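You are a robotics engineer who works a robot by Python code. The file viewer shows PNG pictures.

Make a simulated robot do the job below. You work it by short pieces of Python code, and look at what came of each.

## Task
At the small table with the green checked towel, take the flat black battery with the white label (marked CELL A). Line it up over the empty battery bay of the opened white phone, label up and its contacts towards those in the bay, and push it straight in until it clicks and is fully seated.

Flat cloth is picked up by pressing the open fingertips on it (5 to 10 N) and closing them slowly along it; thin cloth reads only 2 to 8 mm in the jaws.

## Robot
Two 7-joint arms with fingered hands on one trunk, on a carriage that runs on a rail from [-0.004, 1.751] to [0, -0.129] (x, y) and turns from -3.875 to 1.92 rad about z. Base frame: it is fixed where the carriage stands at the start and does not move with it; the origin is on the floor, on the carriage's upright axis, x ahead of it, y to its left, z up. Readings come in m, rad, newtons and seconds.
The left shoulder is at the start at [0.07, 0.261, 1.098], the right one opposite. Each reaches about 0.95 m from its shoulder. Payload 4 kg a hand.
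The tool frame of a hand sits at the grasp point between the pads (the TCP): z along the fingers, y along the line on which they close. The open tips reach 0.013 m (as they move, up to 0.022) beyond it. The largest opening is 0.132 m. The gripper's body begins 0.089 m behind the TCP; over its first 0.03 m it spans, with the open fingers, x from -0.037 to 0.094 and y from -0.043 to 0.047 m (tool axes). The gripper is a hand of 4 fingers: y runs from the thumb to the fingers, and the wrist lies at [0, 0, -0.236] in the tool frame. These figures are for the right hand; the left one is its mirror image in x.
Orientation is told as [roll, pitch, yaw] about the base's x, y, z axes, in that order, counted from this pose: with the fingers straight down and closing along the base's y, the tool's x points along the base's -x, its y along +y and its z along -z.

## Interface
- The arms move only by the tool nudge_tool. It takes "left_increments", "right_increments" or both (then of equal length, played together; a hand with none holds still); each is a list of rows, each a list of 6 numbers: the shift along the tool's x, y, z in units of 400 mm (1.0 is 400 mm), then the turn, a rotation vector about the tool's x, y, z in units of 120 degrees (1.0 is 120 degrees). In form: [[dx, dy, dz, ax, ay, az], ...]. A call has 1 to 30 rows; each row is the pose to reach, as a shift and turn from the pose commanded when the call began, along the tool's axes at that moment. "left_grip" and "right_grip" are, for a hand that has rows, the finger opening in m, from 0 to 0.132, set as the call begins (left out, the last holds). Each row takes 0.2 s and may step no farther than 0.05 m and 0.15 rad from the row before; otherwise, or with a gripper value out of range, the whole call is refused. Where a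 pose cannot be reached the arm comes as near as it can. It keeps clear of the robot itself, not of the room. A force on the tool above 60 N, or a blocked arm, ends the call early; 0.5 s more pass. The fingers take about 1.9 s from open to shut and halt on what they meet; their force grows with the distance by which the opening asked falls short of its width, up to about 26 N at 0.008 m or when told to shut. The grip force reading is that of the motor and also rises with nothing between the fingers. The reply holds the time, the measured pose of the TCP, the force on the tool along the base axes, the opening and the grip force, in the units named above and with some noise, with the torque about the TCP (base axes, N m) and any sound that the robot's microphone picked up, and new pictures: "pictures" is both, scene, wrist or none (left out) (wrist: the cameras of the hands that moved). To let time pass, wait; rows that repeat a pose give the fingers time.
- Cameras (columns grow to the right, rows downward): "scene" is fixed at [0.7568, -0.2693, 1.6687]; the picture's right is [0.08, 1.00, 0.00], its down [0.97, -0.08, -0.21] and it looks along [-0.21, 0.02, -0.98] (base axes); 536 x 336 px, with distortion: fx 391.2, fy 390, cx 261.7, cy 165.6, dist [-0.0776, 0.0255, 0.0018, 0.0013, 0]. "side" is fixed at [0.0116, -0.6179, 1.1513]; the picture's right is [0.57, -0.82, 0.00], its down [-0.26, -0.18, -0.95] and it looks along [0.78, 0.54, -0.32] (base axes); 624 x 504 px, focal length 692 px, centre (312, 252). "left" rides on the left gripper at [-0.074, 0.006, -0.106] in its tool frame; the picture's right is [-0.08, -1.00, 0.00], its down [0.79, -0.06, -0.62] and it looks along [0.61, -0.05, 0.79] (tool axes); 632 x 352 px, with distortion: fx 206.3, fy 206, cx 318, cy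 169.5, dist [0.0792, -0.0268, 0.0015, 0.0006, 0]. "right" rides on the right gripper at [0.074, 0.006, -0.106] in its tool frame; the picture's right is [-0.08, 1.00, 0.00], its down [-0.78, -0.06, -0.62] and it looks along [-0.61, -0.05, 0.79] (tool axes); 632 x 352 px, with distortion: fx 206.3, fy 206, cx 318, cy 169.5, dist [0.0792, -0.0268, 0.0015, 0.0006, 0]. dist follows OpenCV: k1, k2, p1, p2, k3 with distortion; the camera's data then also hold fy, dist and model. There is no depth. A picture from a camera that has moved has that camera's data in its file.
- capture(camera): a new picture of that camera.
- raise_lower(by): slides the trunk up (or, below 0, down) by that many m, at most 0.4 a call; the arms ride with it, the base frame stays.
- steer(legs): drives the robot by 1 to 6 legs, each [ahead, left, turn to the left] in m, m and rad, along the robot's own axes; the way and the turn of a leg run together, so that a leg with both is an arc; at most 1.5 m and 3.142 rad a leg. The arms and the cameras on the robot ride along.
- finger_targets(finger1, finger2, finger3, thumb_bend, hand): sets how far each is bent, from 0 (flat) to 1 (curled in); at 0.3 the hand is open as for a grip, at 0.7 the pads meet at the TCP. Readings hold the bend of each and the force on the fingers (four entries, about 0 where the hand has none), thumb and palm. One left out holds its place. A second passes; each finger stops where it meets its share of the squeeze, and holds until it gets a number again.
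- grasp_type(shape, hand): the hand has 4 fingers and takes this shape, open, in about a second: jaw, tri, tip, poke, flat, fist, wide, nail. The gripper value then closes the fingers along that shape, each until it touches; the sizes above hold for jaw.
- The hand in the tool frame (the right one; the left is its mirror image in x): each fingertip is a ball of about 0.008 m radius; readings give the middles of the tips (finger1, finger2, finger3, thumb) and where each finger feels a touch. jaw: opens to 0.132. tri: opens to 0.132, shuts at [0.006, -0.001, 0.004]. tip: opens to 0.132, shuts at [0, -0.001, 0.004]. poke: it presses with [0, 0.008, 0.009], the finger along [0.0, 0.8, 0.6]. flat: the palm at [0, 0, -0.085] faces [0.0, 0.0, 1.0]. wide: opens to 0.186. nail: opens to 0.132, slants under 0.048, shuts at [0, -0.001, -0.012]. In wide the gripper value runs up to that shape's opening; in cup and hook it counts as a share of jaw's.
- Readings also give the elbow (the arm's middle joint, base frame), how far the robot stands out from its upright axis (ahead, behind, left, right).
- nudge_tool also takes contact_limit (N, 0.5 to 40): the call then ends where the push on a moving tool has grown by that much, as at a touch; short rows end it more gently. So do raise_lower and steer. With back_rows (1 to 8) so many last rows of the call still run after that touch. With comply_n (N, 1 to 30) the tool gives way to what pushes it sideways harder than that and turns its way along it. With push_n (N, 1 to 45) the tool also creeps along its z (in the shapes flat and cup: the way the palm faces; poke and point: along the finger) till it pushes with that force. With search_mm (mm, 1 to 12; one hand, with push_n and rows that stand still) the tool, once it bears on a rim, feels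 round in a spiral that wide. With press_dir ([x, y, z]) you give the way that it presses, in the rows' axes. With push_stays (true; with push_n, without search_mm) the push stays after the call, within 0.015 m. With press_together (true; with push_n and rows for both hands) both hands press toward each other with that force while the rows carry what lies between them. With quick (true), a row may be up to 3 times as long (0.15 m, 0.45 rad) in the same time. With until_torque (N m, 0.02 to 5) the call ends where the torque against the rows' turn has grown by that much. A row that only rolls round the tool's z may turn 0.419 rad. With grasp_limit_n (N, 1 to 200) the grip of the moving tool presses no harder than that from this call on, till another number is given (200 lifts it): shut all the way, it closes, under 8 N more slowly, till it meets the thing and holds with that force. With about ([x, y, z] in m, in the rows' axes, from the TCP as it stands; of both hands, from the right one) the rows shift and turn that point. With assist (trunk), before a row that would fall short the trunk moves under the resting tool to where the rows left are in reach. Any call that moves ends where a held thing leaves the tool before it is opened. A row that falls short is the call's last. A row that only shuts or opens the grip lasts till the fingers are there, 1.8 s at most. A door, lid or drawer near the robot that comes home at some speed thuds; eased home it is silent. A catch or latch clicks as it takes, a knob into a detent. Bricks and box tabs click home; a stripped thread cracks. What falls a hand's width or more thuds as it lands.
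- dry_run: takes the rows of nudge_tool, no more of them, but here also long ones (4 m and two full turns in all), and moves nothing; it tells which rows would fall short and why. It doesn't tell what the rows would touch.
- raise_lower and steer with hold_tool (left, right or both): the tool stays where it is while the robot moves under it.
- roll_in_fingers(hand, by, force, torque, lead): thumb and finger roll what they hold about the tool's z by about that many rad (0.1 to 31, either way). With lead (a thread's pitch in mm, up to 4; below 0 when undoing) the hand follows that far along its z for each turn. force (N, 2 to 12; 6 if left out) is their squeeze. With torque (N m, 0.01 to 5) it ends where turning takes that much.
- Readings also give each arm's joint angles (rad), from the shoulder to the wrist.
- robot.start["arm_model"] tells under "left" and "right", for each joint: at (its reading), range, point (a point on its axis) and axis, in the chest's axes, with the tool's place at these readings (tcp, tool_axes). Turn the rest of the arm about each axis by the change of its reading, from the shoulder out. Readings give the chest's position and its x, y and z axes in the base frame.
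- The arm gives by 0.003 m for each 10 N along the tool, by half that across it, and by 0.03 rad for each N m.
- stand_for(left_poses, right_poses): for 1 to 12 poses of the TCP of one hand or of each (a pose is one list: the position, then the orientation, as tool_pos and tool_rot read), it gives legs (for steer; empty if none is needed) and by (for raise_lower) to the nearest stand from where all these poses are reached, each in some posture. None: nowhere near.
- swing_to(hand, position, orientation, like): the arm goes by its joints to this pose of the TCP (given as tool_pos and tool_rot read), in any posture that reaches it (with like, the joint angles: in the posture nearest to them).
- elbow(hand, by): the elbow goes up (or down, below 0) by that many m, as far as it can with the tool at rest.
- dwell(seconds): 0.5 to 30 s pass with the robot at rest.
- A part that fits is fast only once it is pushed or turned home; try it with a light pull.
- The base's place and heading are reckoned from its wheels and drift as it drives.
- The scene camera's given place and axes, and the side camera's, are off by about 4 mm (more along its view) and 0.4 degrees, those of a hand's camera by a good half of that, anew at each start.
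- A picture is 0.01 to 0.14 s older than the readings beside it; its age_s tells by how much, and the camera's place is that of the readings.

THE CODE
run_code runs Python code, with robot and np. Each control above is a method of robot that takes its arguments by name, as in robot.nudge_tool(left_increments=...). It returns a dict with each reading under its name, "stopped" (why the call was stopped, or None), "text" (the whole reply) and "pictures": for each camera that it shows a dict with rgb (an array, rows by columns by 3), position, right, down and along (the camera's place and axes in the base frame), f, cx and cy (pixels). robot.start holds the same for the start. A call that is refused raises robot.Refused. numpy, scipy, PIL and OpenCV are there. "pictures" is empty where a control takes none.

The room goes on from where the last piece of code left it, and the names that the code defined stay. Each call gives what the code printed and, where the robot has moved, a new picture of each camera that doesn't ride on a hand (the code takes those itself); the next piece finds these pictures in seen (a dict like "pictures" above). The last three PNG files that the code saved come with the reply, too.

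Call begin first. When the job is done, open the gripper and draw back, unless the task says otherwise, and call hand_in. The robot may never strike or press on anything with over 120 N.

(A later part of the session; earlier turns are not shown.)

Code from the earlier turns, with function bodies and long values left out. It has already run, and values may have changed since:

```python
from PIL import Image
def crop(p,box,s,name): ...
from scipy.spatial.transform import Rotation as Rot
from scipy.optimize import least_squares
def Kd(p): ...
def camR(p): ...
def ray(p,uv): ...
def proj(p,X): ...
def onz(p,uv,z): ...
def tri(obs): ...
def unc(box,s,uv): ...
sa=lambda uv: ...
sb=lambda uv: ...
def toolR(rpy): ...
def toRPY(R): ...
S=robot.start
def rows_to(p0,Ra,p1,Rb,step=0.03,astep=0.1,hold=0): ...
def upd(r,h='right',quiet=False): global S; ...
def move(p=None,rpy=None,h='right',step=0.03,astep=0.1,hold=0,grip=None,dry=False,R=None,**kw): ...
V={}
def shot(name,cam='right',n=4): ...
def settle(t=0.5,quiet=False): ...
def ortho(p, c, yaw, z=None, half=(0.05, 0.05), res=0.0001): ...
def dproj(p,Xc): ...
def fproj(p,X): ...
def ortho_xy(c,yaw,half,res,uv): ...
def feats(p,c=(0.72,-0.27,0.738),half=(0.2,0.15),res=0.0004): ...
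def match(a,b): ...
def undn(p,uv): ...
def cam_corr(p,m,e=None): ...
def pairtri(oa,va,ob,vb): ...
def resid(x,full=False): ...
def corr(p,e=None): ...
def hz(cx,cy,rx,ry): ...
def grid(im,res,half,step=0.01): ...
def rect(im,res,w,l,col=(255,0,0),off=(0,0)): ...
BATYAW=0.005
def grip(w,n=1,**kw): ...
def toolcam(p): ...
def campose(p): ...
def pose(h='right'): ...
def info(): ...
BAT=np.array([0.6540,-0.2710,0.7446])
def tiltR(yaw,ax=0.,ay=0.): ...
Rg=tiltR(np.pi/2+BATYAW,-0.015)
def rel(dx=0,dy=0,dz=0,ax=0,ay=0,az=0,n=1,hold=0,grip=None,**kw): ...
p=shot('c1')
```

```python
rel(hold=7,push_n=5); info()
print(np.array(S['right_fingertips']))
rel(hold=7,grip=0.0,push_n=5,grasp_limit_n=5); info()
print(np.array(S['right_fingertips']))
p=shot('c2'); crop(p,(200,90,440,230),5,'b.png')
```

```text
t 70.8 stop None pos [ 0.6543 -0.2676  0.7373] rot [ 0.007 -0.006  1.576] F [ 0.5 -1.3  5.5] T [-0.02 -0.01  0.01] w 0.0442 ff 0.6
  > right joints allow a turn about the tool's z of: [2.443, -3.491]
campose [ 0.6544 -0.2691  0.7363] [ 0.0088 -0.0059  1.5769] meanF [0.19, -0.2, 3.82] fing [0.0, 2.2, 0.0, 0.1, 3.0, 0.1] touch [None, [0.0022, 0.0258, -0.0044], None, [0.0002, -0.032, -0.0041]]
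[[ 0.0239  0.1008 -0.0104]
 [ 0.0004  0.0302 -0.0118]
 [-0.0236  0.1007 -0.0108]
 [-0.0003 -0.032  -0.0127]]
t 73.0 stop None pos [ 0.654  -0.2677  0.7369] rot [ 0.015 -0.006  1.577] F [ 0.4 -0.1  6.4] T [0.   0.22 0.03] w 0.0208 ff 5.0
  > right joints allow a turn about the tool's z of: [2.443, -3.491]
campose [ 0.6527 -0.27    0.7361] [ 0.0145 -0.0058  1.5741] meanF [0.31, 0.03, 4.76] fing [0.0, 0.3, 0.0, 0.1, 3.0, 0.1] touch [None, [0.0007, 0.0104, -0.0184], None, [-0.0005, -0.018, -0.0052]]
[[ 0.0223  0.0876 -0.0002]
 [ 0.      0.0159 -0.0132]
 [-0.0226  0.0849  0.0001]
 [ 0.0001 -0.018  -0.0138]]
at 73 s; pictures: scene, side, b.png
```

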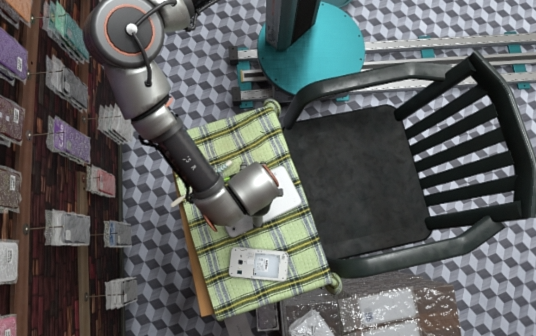

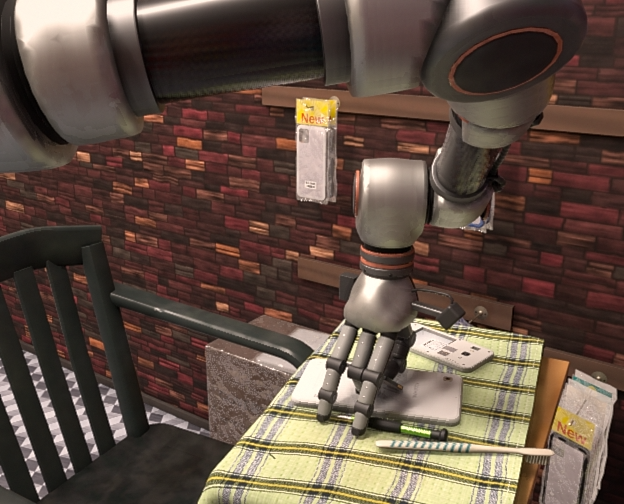

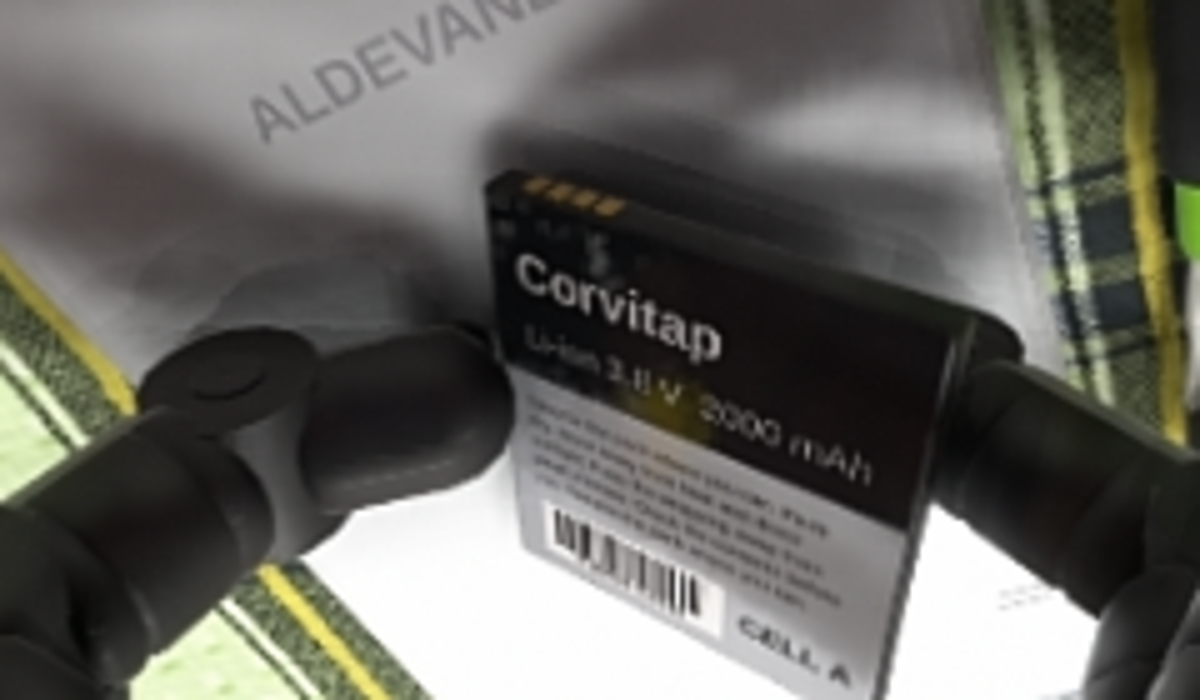

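```python
settle(0.5); info()
BW,BL,BT=0.0502,0.0553,0.0046
def pnp(p,obj,uv,x0):
    def f(x): return (fproj(p,np.array(obj)@Rot.from_rotvec(x[3:]).as_matrix().T+x[:3])-np.array(uv)).ravel()
    s=least_squares(f,x0,x_scale=[.001]*3+[.03]*3); return s.x,np.sqrt(np.mean(s.fun**2))
u5=lambda uv:unc((200,90),5,uv)
yb=-BL/2+0.0229
obj=[[BW/2,-BL/2,0],[-BW/2,-BL/2,0],[BW/2,BL/2,0],[-BW/2,yb,0]]
print(pnp(corr(V['c2']),obj,[u5(q) for q in [(485,190),(952,335),(522,557),(908,530)]],[0.645,-0.27,0.755,0,0.6,0]))
p=shot('c2b'); crop(p,(0,0,632,352),2,'a.png')
rel(hold=6,grip=0.030,push_n=2); info()
print(np.array(S['right_fingertips']))
p=shot('c3'); crop(p,(200,90,480,260),4.5,'b.png')
```

```text
t 74.8 stop None pos [ 0.6542 -0.2677  0.7369] rot [ 0.019 -0.006  1.576] F [ 0.  -0.3  6. ] T [0.01 0.3  0.01] w 0.0058 ff 5.3
campose [ 0.6537 -0.2693  0.7353] [ 0.0179 -0.0052  1.5751] meanF [0.13, -0.48, 5.59] fing [0.1, 1.6, 0.0, 0.0, 4.6, 0.0] touch [None, [0.0, 0.0022, -0.0141], None, [-0.0002, -0.0087, -0.0067]]
(array([ 0.6453, -0.2678,  0.7572,  0.0334,  0.6222, -0.0361]), np.float64(0.18092290677601225))
t 77.5 stop None pos [ 0.6544 -0.2678  0.7377] rot [ 0.009 -0.006  1.575] F [-0.2 -0.3  2.8] T [ 0.01  0.   -0.01] w 0.0253 ff 1.1
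  > right joints allow a turn about the tool's z of: [2.443, -3.491]
campose [ 0.6542 -0.2693  0.7374] [ 0.0083 -0.0052  1.5745] meanF [0.31, -0.03, 1.89] fing [0.0, 1.5, 0.0, 0.0, 1.7, 0.0] touch [None, [0.0023, 0.0172, -0.0056], None, [-0.0004, -0.0186, -0.005]]
[[ 0.023   0.0958 -0.0069]
 [-0.0009  0.0199 -0.0111]
 [-0.0228  0.0984 -0.0084]
 [ 0.0001 -0.0216 -0.0129]]
at 78 s; pictures: scene, side, a.png, b.png
```

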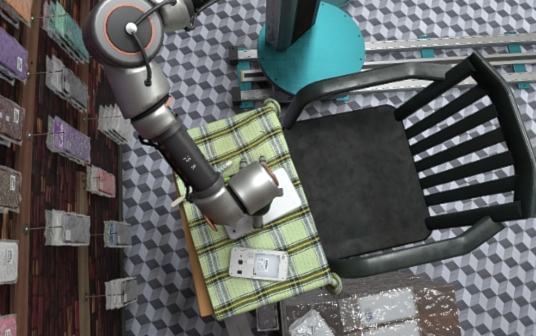

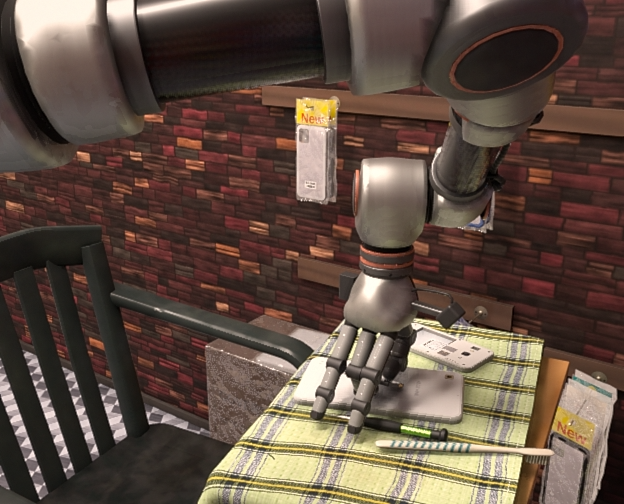

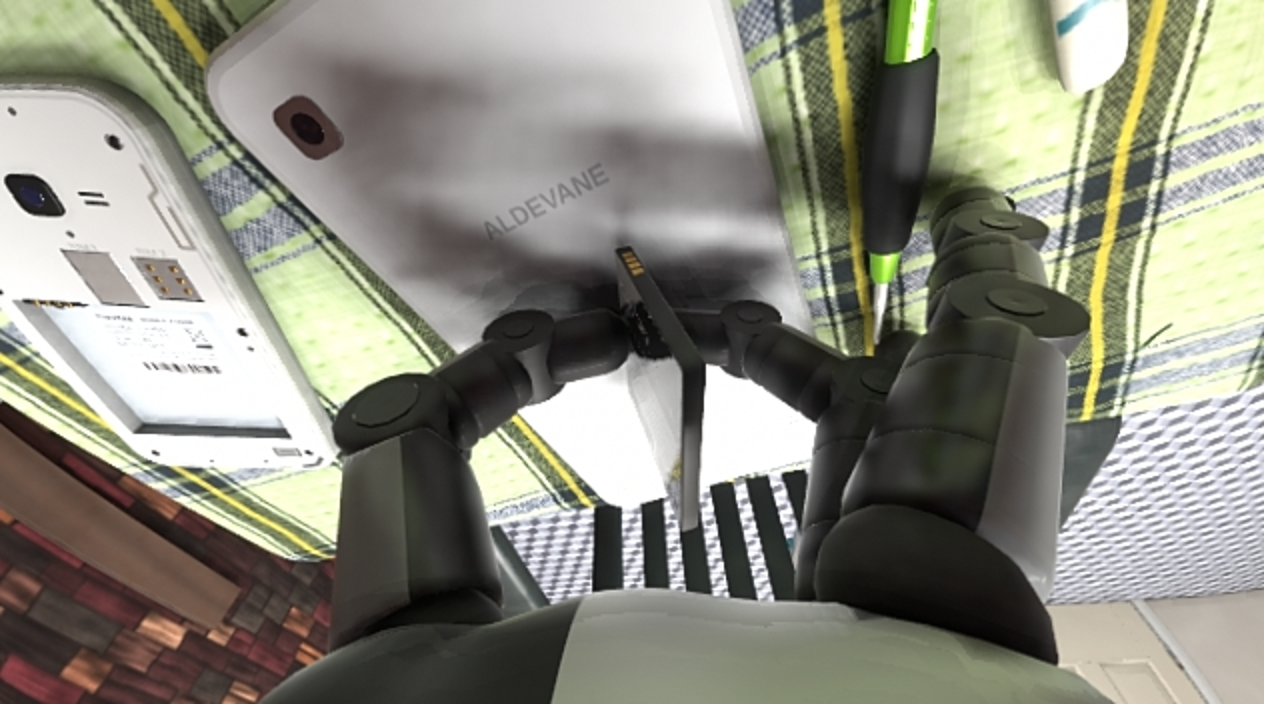

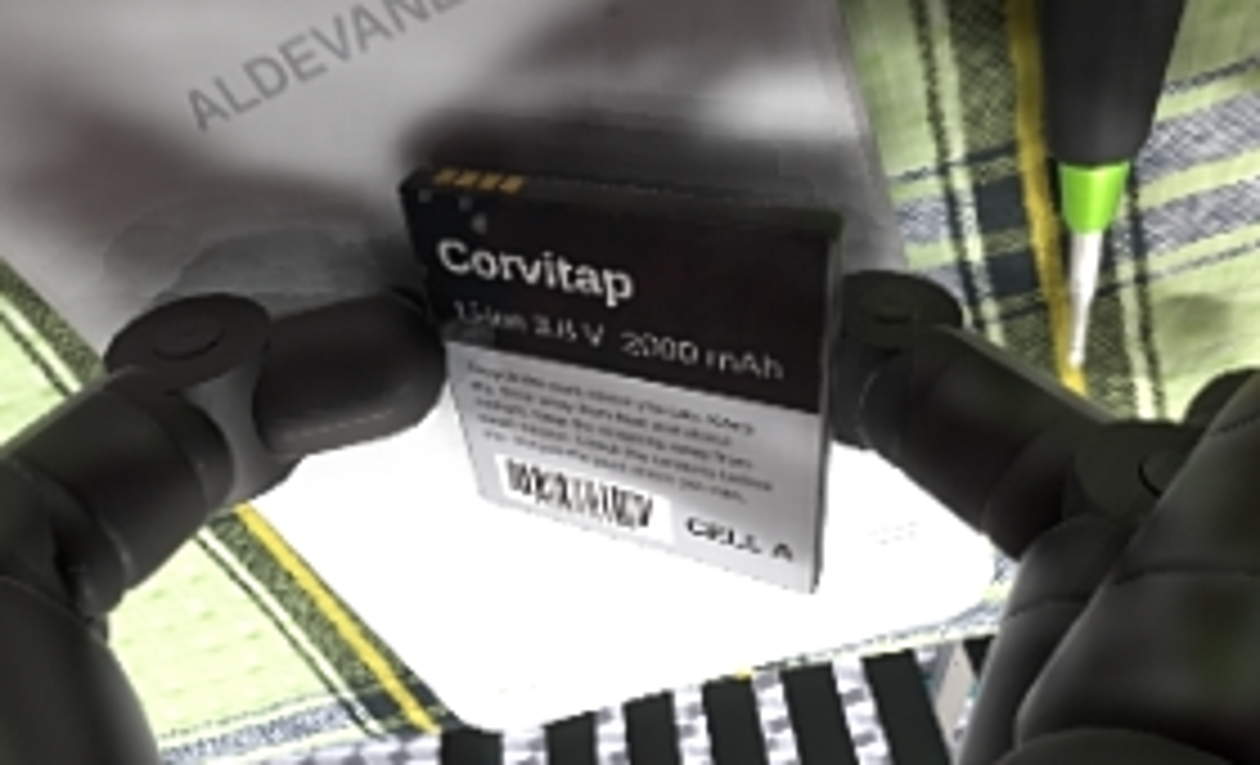

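```python
ims=[]
for w in [0.038,0.044,0.050]:
    rel(hold=6,grip=w,push_n=1.5); info()
    p=shot('c4'); ims.append(p['rgb'][90:250,200:480])
crop(np.vstack(ims),(0,0,280,480),3,'b.png')
```

```text
t 80.0 stop None pos [ 0.6545 -0.2686  0.7378] rot [ 0.009 -0.006  1.575] F [-0.8 -0.2  1.9] T [ 0.03 -0.04  0.02] w 0.0378 ff 0.1
  > right joints allow a turn about the tool's z of: [2.443, -3.491]
campose [ 0.6543 -0.2693  0.7379] [ 0.0082 -0.0051  1.5745] meanF [-0.25, 0.1, 1.57] fing [0.1, 0.6, 0.0, 0.0, 1.4, 0.0] touch [None, [0.0033, 0.0243, -0.0075], None, [-0.0001, -0.028, -0.0026]]
t 81.8 stop None pos [ 0.6544 -0.2685  0.7379] rot [ 0.009 -0.006  1.575] F [-0.1 -0.4  2.1] T [ 0.   -0.01  0.02] w 0.0422 ff 0.0
  > right joints allow a turn about the tool's z of: [2.443, -3.491]
campose [ 0.6535 -0.2695  0.7363] [ 0.011  -0.0047  1.5759] meanF [0.16, -0.09, 1.62] fing [0.1, 1.1, 0.0, 0.0, 1.6, 0.1] touch [None, [0.0025, 0.0262, -0.0049], None, [0.001, -0.03, -0.0033]]
t 83.9 stop None pos [ 0.6558 -0.2695  0.7392] rot [ 0.007 -0.006  1.575] F [-0.5 -0.1  2.6] T [-0.03 -0.08 -0.01] w 0.0509 ff 0.1
  > right joints allow a turn about the tool's z of: [2.443, -3.491]
campose [ 0.6534 -0.2679  0.7403] [ 0.0072 -0.0056  1.5762] meanF [-0.43, -0.35, 3.35] fing [0.1, 0.0, 0.1, 0.1, 2.1, 0.1] touch [None, None, None, [0.0026, -0.0312, -0.0006]]
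at 84 s; pictures: scene, side, b.png
```

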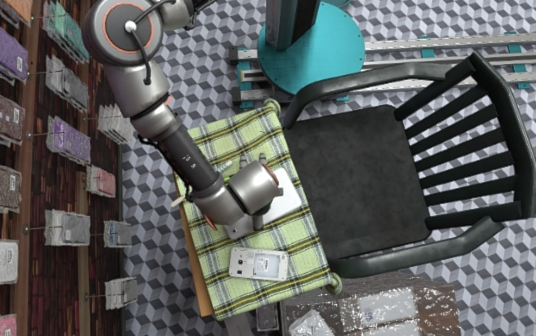

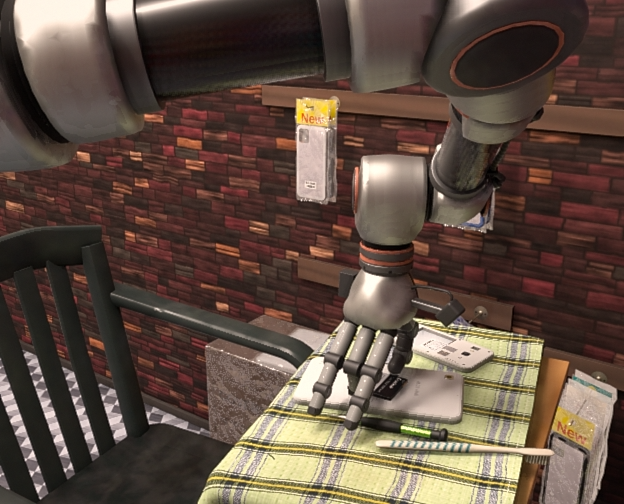

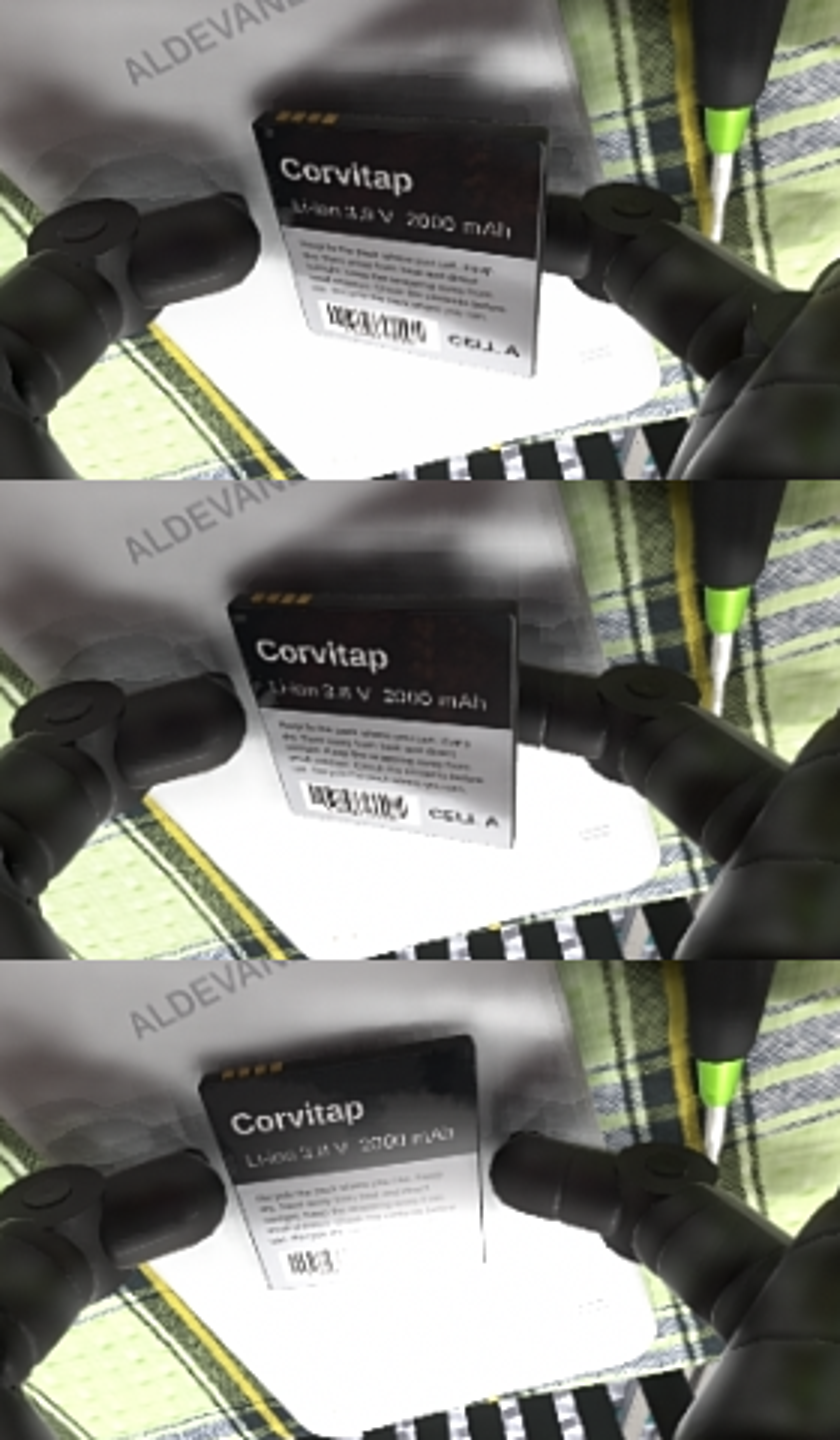

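```python
p_,R_=pose()
move(p_+[0,0,0.025],R=tiltR(np.pi/2+BATYAW,-0.005),step=0.006,hold=2); settle(quiet=True)
p=shot('bat6'); pc=corr(p)
Image.fromarray(rect(ortho(pc,BAT,BATYAW,half=(0.055,0.045),res=0.000125),0.000125,0.0504,0.0553)).save('b.png')
a=ortho(corr(V['bat5']),(0.66,-0.29,0.738),0,half=(0.14,0.08),res=0.00025); b=ortho(pc,(0.66,-0.29,0.738),0,half=(0.14,0.08),res=0.00025)
Image.fromarray(np.vstack([grid(a,0.00025,None),grid(b,0.00025,None)])).save('c.png')
```

```text
t 85.5 stop None pos [ 0.6557 -0.2691  0.7657] rot [0.011 0.002 1.577] F [ 0.  -0.1 -0.3] T [ 0.    0.   -0.01] w 0.0505 ff 0.1
  > right joints allow a turn about the tool's z of: [4.189, -3.491]
at 86 s; pictures: scene, side, b.png, c.png
```

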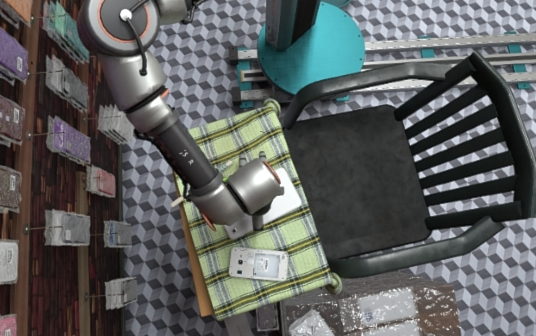

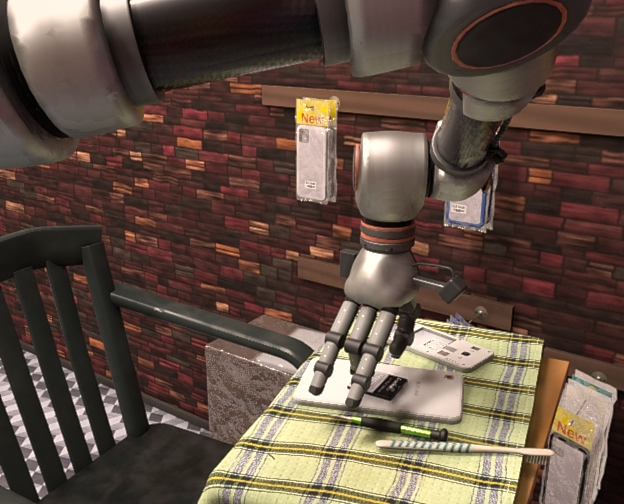

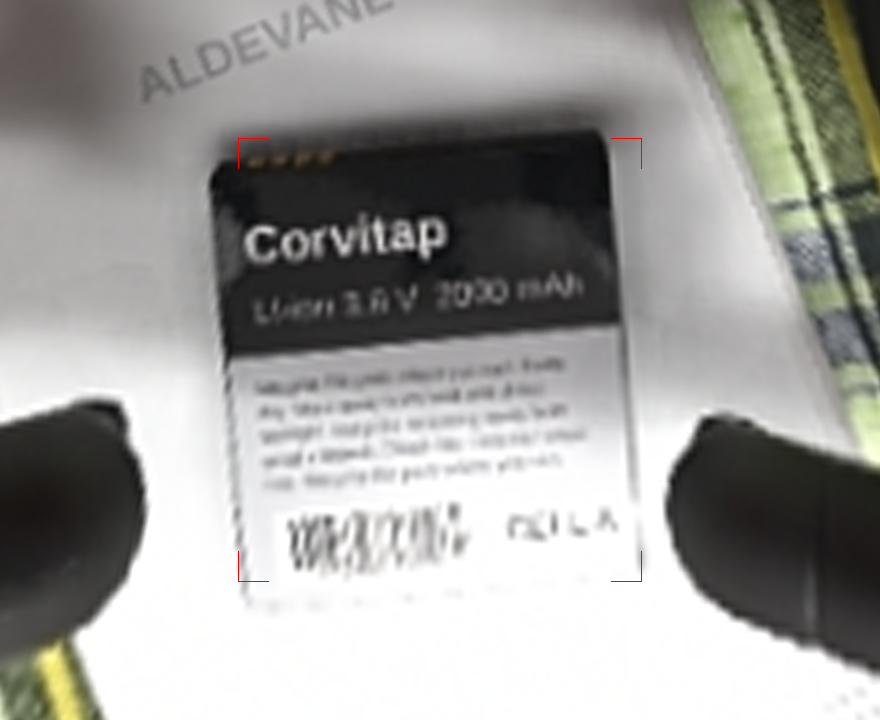

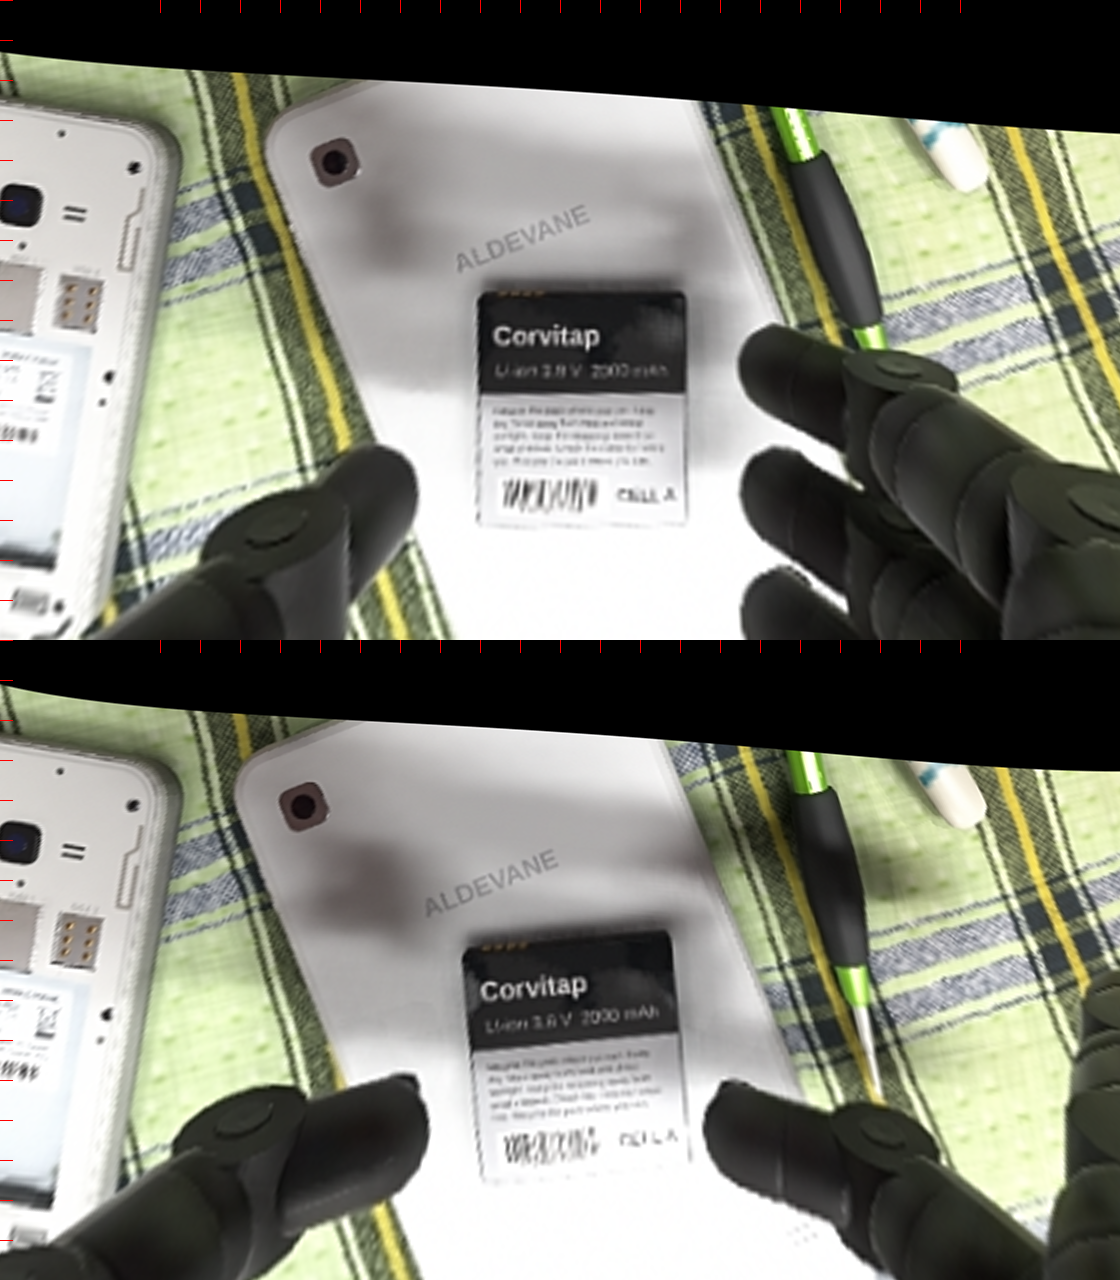

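```python
BAT=np.array([0.6555,-0.2700,0.7446]); BATYAW=0.086
Rg=tiltR(np.pi/2+BATYAW,-0.006)
move([BAT[0]-0.0003,BAT[1]+0.0008,0.749],R=Rg,step=0.006,hold=2); settle(quiet=True); info()
move([BAT[0]-0.0003,BAT[1]+0.0008,0.737],R=Rg,step=0.001,contact_limit=2.0); info()
rel(hold=12,grip=0.047,push_n=3.5,grasp_limit_n=2.5); info()
print(np.array(S['right_fingertips']))
p=shot('d1'); crop(p,(200,90,440,230),5,'b.png')
```

```text
t 87.1 stop None pos [ 0.6564 -0.2684  0.7503] rot [0.003 0.003 1.656] F [-0.6  0.2  0.4] T [0.02 0.04 0.03] w 0.0505 ff 0.1
  > right joints allow a turn about the tool's z of: [4.363, -3.491]
campose [ 0.6538 -0.2692  0.7495] [0.0045 0.0032 1.6563] meanF [-0.06, -0.07, 0.08] fing [0.0, 0.0, 0.0, 0.0, 0.0, 0.0] touch None
t 90.7 stop stopped in row 13 (right hand): the force on the tool changed by as much as was asked; the commanded pose now lies on the row's line, as far along as the tool got pos [ 0.6574 -0.2684  0.74  ] rot [ 0.002 -0.005  1.656] F [0.1 0.3 1.2] T [-0.03  0.03  0.01] w 0.0505 ff 0.0
  > right joints allow a turn about the tool's z of: [4.363, -3.491]
  > stopped in row 13 (right hand): the force on the tool changed by as much as was asked; the commanded pose now lies on the row's line, as far along as the tool got
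campose [ 0.6556 -0.2686  0.7383] [ 0.002  -0.0034  1.6565] meanF None fing [0.0, 0.0, 0.1, 0.0, 0.0, 0.0] touch None
t 93.7 stop None pos [ 0.6555 -0.2681  0.7377] rot [ 0.001 -0.005  1.656] F [ 0.8 -0.9  5. ] T [ 0.    0.03 -0.01] w 0.0435 ff 0.6
  > right joints allow a turn about the tool's z of: [4.538, -3.491]
campose [ 0.6551 -0.2677  0.737 ] [ 0.0005 -0.0046  1.6577] meanF [0.22, 0.04, 2.68] fing [0.0, 3.4, 0.1, 0.1, 3.3, 0.1] touch [None, [0.0009, 0.0261, -0.005], None, [0.0011, -0.0276, -0.0063]]
[[ 0.0225  0.1008 -0.0095]
 [-0.0002  0.0301 -0.0108]
 [-0.0231  0.098  -0.0086]
 [ 0.0005 -0.0324 -0.0128]]
at 94 s; pictures: scene, side, b.png
```

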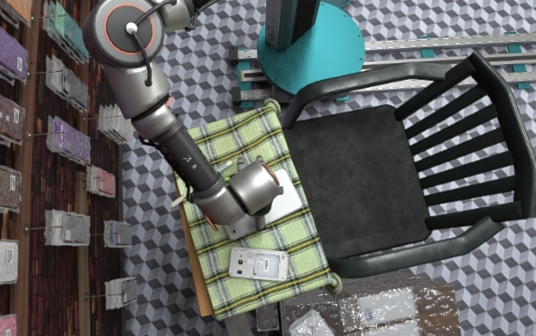

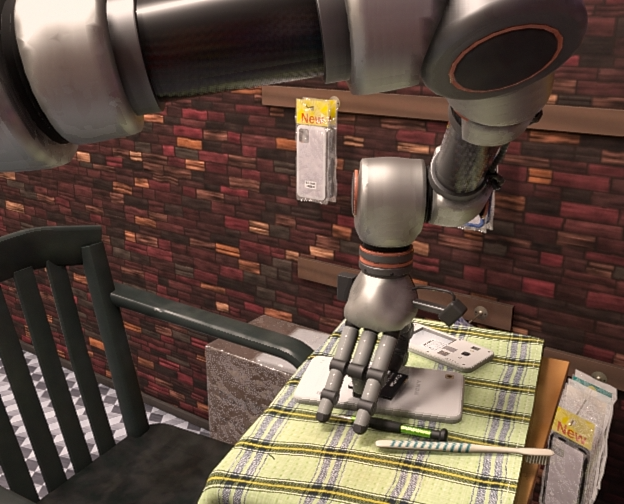

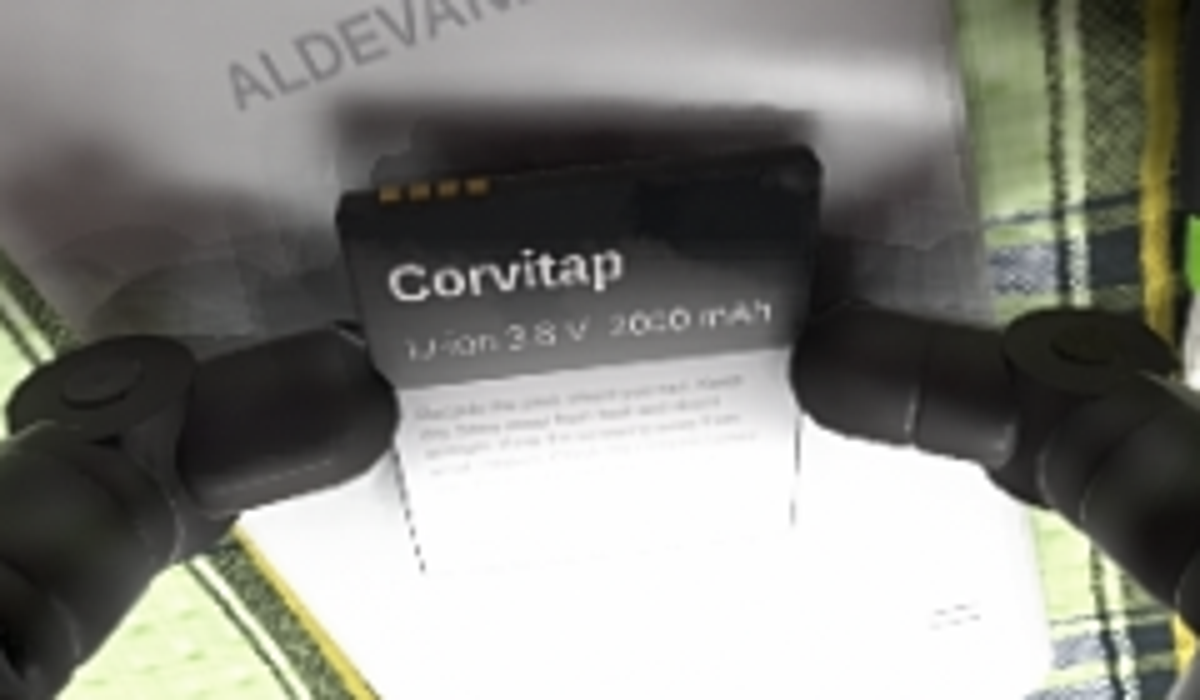

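```python
obj=[[BW/2,-BL/2,0],[-BW/2,-BL/2,0],[BW/2,BL/2,0],[-BW/2,yb,0],[BW/2,yb,0]]
print(pnp(corr(V['d1']),obj,[u5(q) for q in [(333,210),(822,168),(425,578),(803,347),(380,393)]],[0.655,-0.27,0.745,0,0.0,0]))
rel(dz=-0.004,n=4,hold=3); info()
print(np.array(S['right_fingertips']))
p=shot('d2'); crop(p,(200,90,440,230),5,'a.png')
settle(2.0); info()
p=shot('d3'); crop(p,(200,90,440,230),5,'b.png')
```

```text
(array([ 0.6568, -0.2666,  0.7459,  0.0118, -0.0813,  0.0757]), np.float64(0.39748963751007044))
t 95.3 stop None pos [ 0.6559 -0.267   0.7389] rot [ 0.001 -0.008  1.656] F [0.  0.6 0.2] T [ 0.01 -0.02  0.01] w 0.0471 ff 0.4
  > right joints allow a turn about the tool's z of: [4.363, -3.491]
campose [ 0.6556 -0.2677  0.7381] [ 0.0032 -0.0064  1.6579] meanF [-0.21, 0.01, 0.38] fing [0.1, 0.9, 0.0, 0.1, 0.9, 0.0] touch [None, [0.0003, 0.0249, -0.0062], None, [0.0002, -0.025, -0.0118]]
[[ 0.0233  0.1009 -0.0113]
 [-0.0002  0.0301 -0.0108]
 [-0.0231  0.098  -0.0086]
 [-0.0006 -0.0326 -0.0119]]
t 97.3 stop None pos [ 0.6558 -0.267   0.739 ] rot [ 0.    -0.004  1.657] F [ 0.5  0.  -0.2] T [ 0.03  0.07 -0.01] w 0.0471 ff 0.4
campose [ 0.6556 -0.2677  0.7383] [ 0.0034 -0.0064  1.6578] meanF [-0.13, -0.25, 0.65] fing [0.0, 1.4, 0.0, 0.0, 1.2, 0.0] touch [None, [0.0003, 0.0247, -0.0063], None, [-0.0003, -0.0263, -0.0125]]
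at 97 s; pictures: scene, side, a.png, b.png
```

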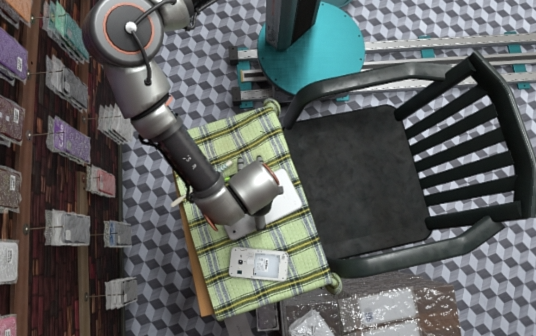

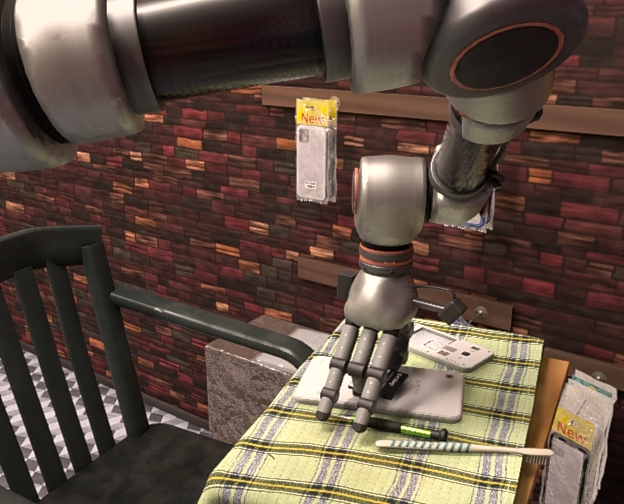

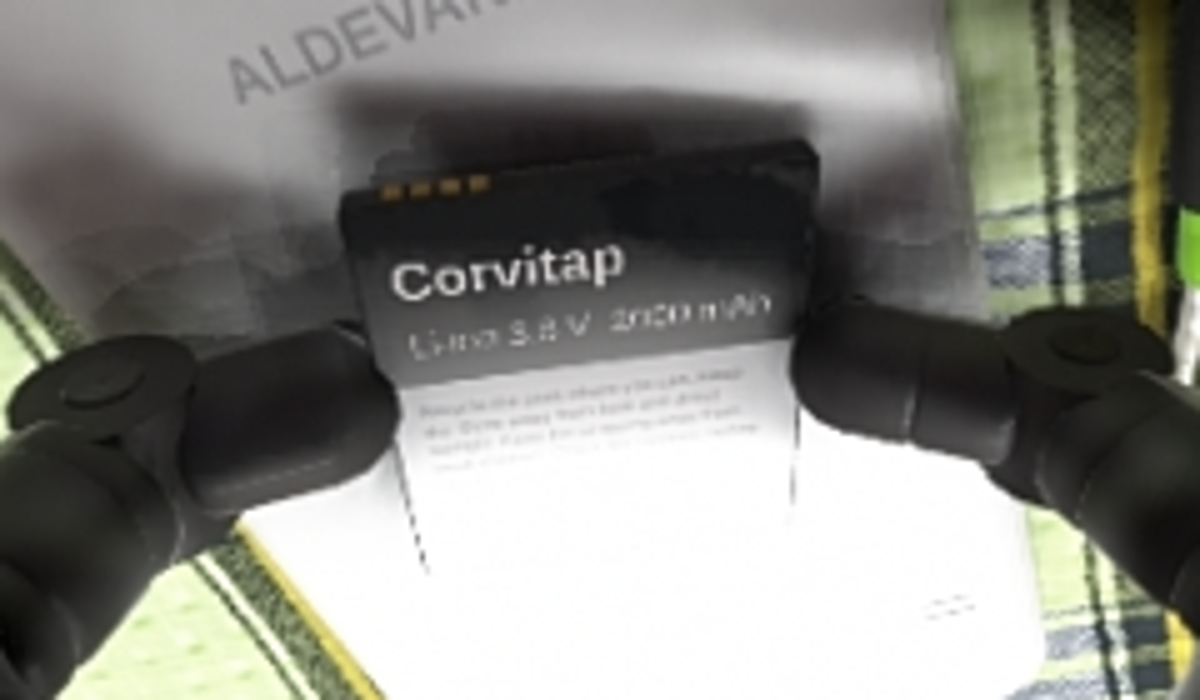

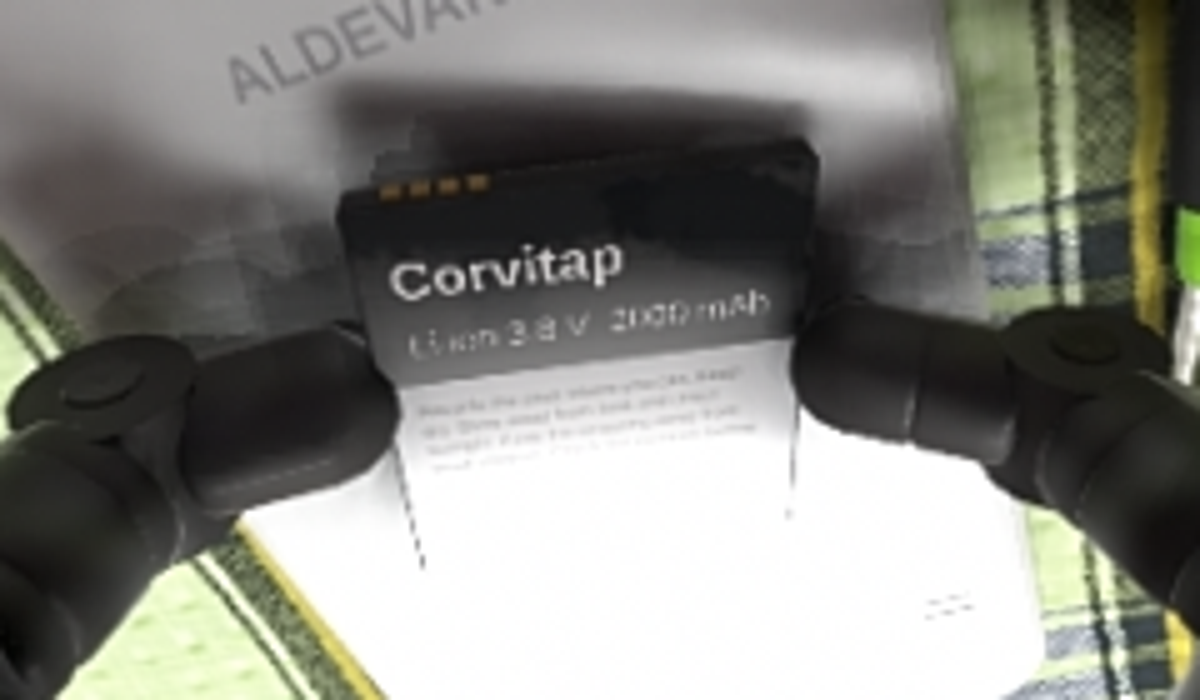

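```python
rel(ax=0.008,hold=9,push_n=3.5); info()
print(np.array(S['right_fingertips']))
p=shot('d4'); crop(p,(200,90,440,230),5,'a.png')
rel(hold=8,grip=0.0438,push_n=3,grasp_limit_n=3); info()
print(np.array(S['right_fingertips']))
p=shot('d5'); crop(p,(200,90,440,230),5,'b.png')
```

```text
t 99.7 stop None pos [ 0.6568 -0.2676  0.7375] rot [-0.005 -0.007  1.656] F [-1.   0.4  3.8] T [ 0.    0.1  -0.01] w 0.0476 ff 1.1
  > right joints allow a turn about the tool's z of: [4.538, -3.491]
campose [ 0.6557 -0.2688  0.7372] [-0.0037 -0.0041  1.659 ] meanF [0.18, -0.2, 2.33] fing [0.1, 4.1, 0.0, 0.1, 1.7, 0.0] touch [None, [0.0007, 0.0259, -0.0054], None, [0.0006, -0.0254, -0.011]]
[[ 0.0233  0.1009 -0.0113]
 [-0.0002  0.0301 -0.0108]
 [-0.0231  0.098  -0.0086]
 [-0.0006 -0.0326 -0.0119]]
t 101.8 stop None pos [ 0.6553 -0.2692  0.7373] rot [-0.006 -0.007  1.656] F [0.4 0.6 3.1] T [-0.02  0.04 -0.01] w 0.044 ff 0.4
  > right joints allow a turn about the tool's z of: [4.538, -3.491]
campose [ 0.6555 -0.2698  0.7375] [-0.0049 -0.0031  1.6564] meanF [0.23, 0.24, 2.61] fing [0.1, 2.9, 0.0, 0.0, 2.7, 0.1] touch [None, [-0.0002, 0.0252, -0.0069], None, [0.0009, -0.0254, -0.0097]]
[[ 0.0225  0.0992 -0.009 ]
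 [-0.0007  0.0314 -0.0114]
 [-0.0235  0.0962 -0.0068]
 [-0.0006 -0.0326 -0.0119]]
at 102 s; pictures: scene, side, a.png, b.png
```

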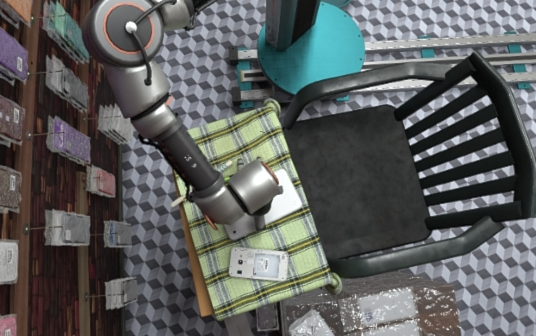

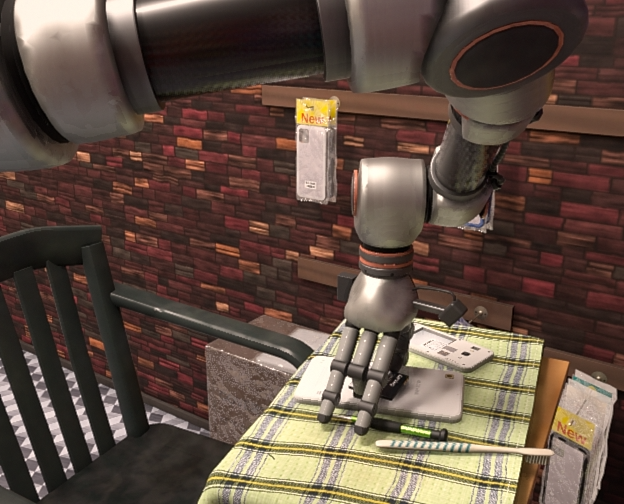

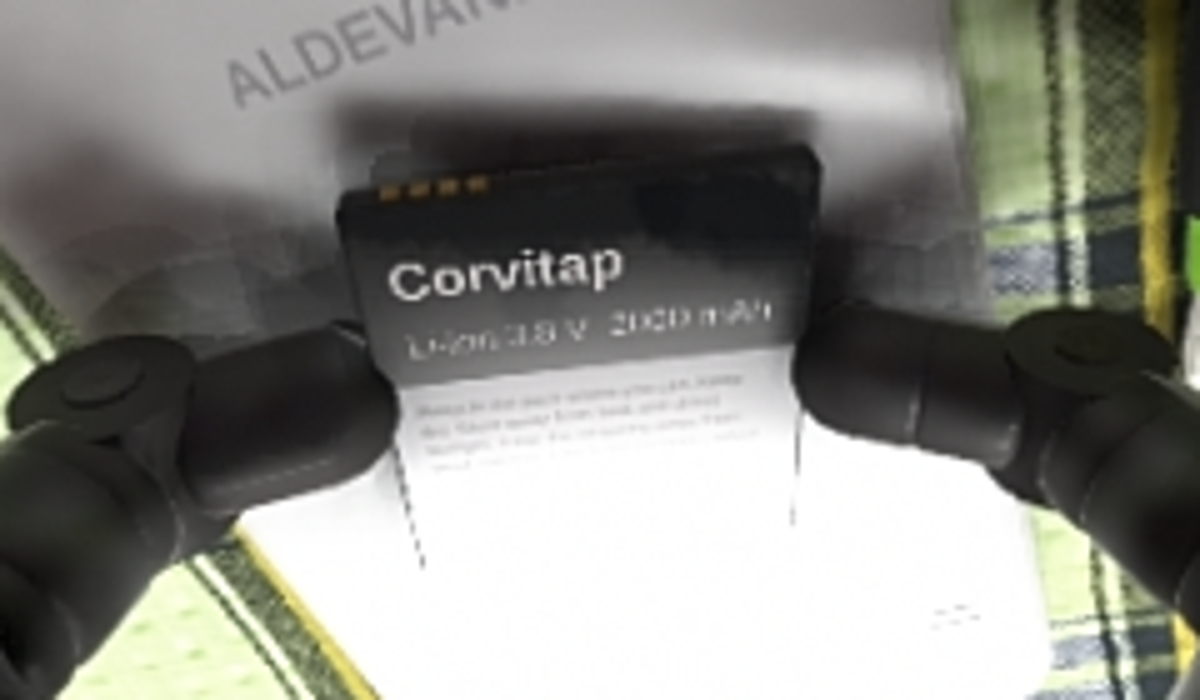

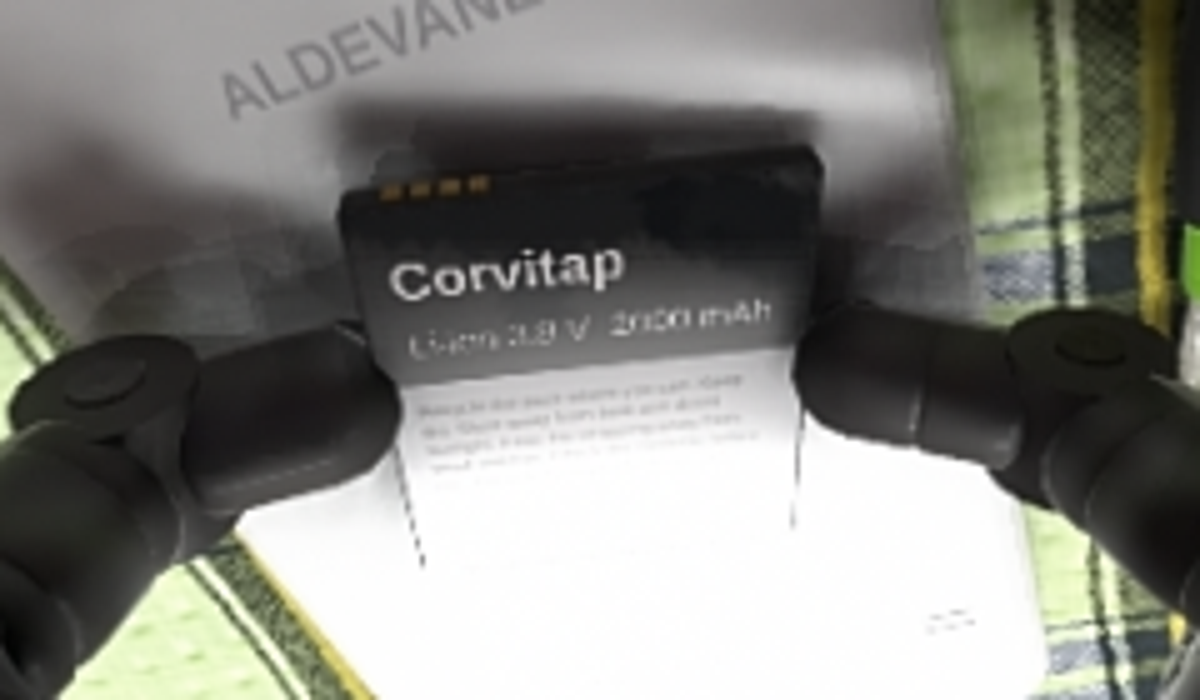

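```python
rel(dz=-0.010,n=8,hold=2); info()
print(np.array(S['right_fingertips']))
p=shot('d6'); a=p['rgb'][90:230,200:440]
settle(2.0); info()
p=shot('d7'); b=p['rgb'][90:230,200:440]
crop(np.vstack([a,b]),(0,0,240,280),4.5,'a.png')
```

```text
t 103.9 stop None pos [ 0.6564 -0.268   0.7452] rot [-0.005 -0.006  1.657] F [ 1.  -0.2 -0.4] T [0.01 0.02 0.03] w 0.0432 ff 1.1
  > right joints allow a turn about the tool's z of: [4.363, -3.491]
campose [ 0.6567 -0.2687  0.745 ] [-0.0071 -0.0032  1.6577] meanF [-0.13, 0.21, -0.67] fing [0.0, 0.7, 0.0, 0.0, 0.4, 0.0] touch [None, [0.0033, 0.0259, -0.0031], None, [-0.0002, -0.0238, -0.0114]]
[[ 0.0226  0.101  -0.0099]
 [ 0.0005  0.0299 -0.0111]
 [-0.023   0.0962 -0.0072]
 [ 0.     -0.0319 -0.0121]]
t 105.9 stop None pos [ 0.6564 -0.2681  0.7451] rot [-0.005 -0.006  1.657] F [ 0.5  0.4 -1.3] T [-0.02  0.01  0.  ] w 0.0432 ff 0.8
campose [ 0.6566 -0.2688  0.7449] [-0.0068 -0.0032  1.6577] meanF [-0.17, -0.22, -0.37] fing [0.0, 0.6, 0.0, 0.0, 0.5, 0.1] touch [None, [0.0036, 0.0259, -0.0028], None, [-0.0008, -0.0238, -0.0111]]
at 106 s; pictures: scene, side, a.png
```

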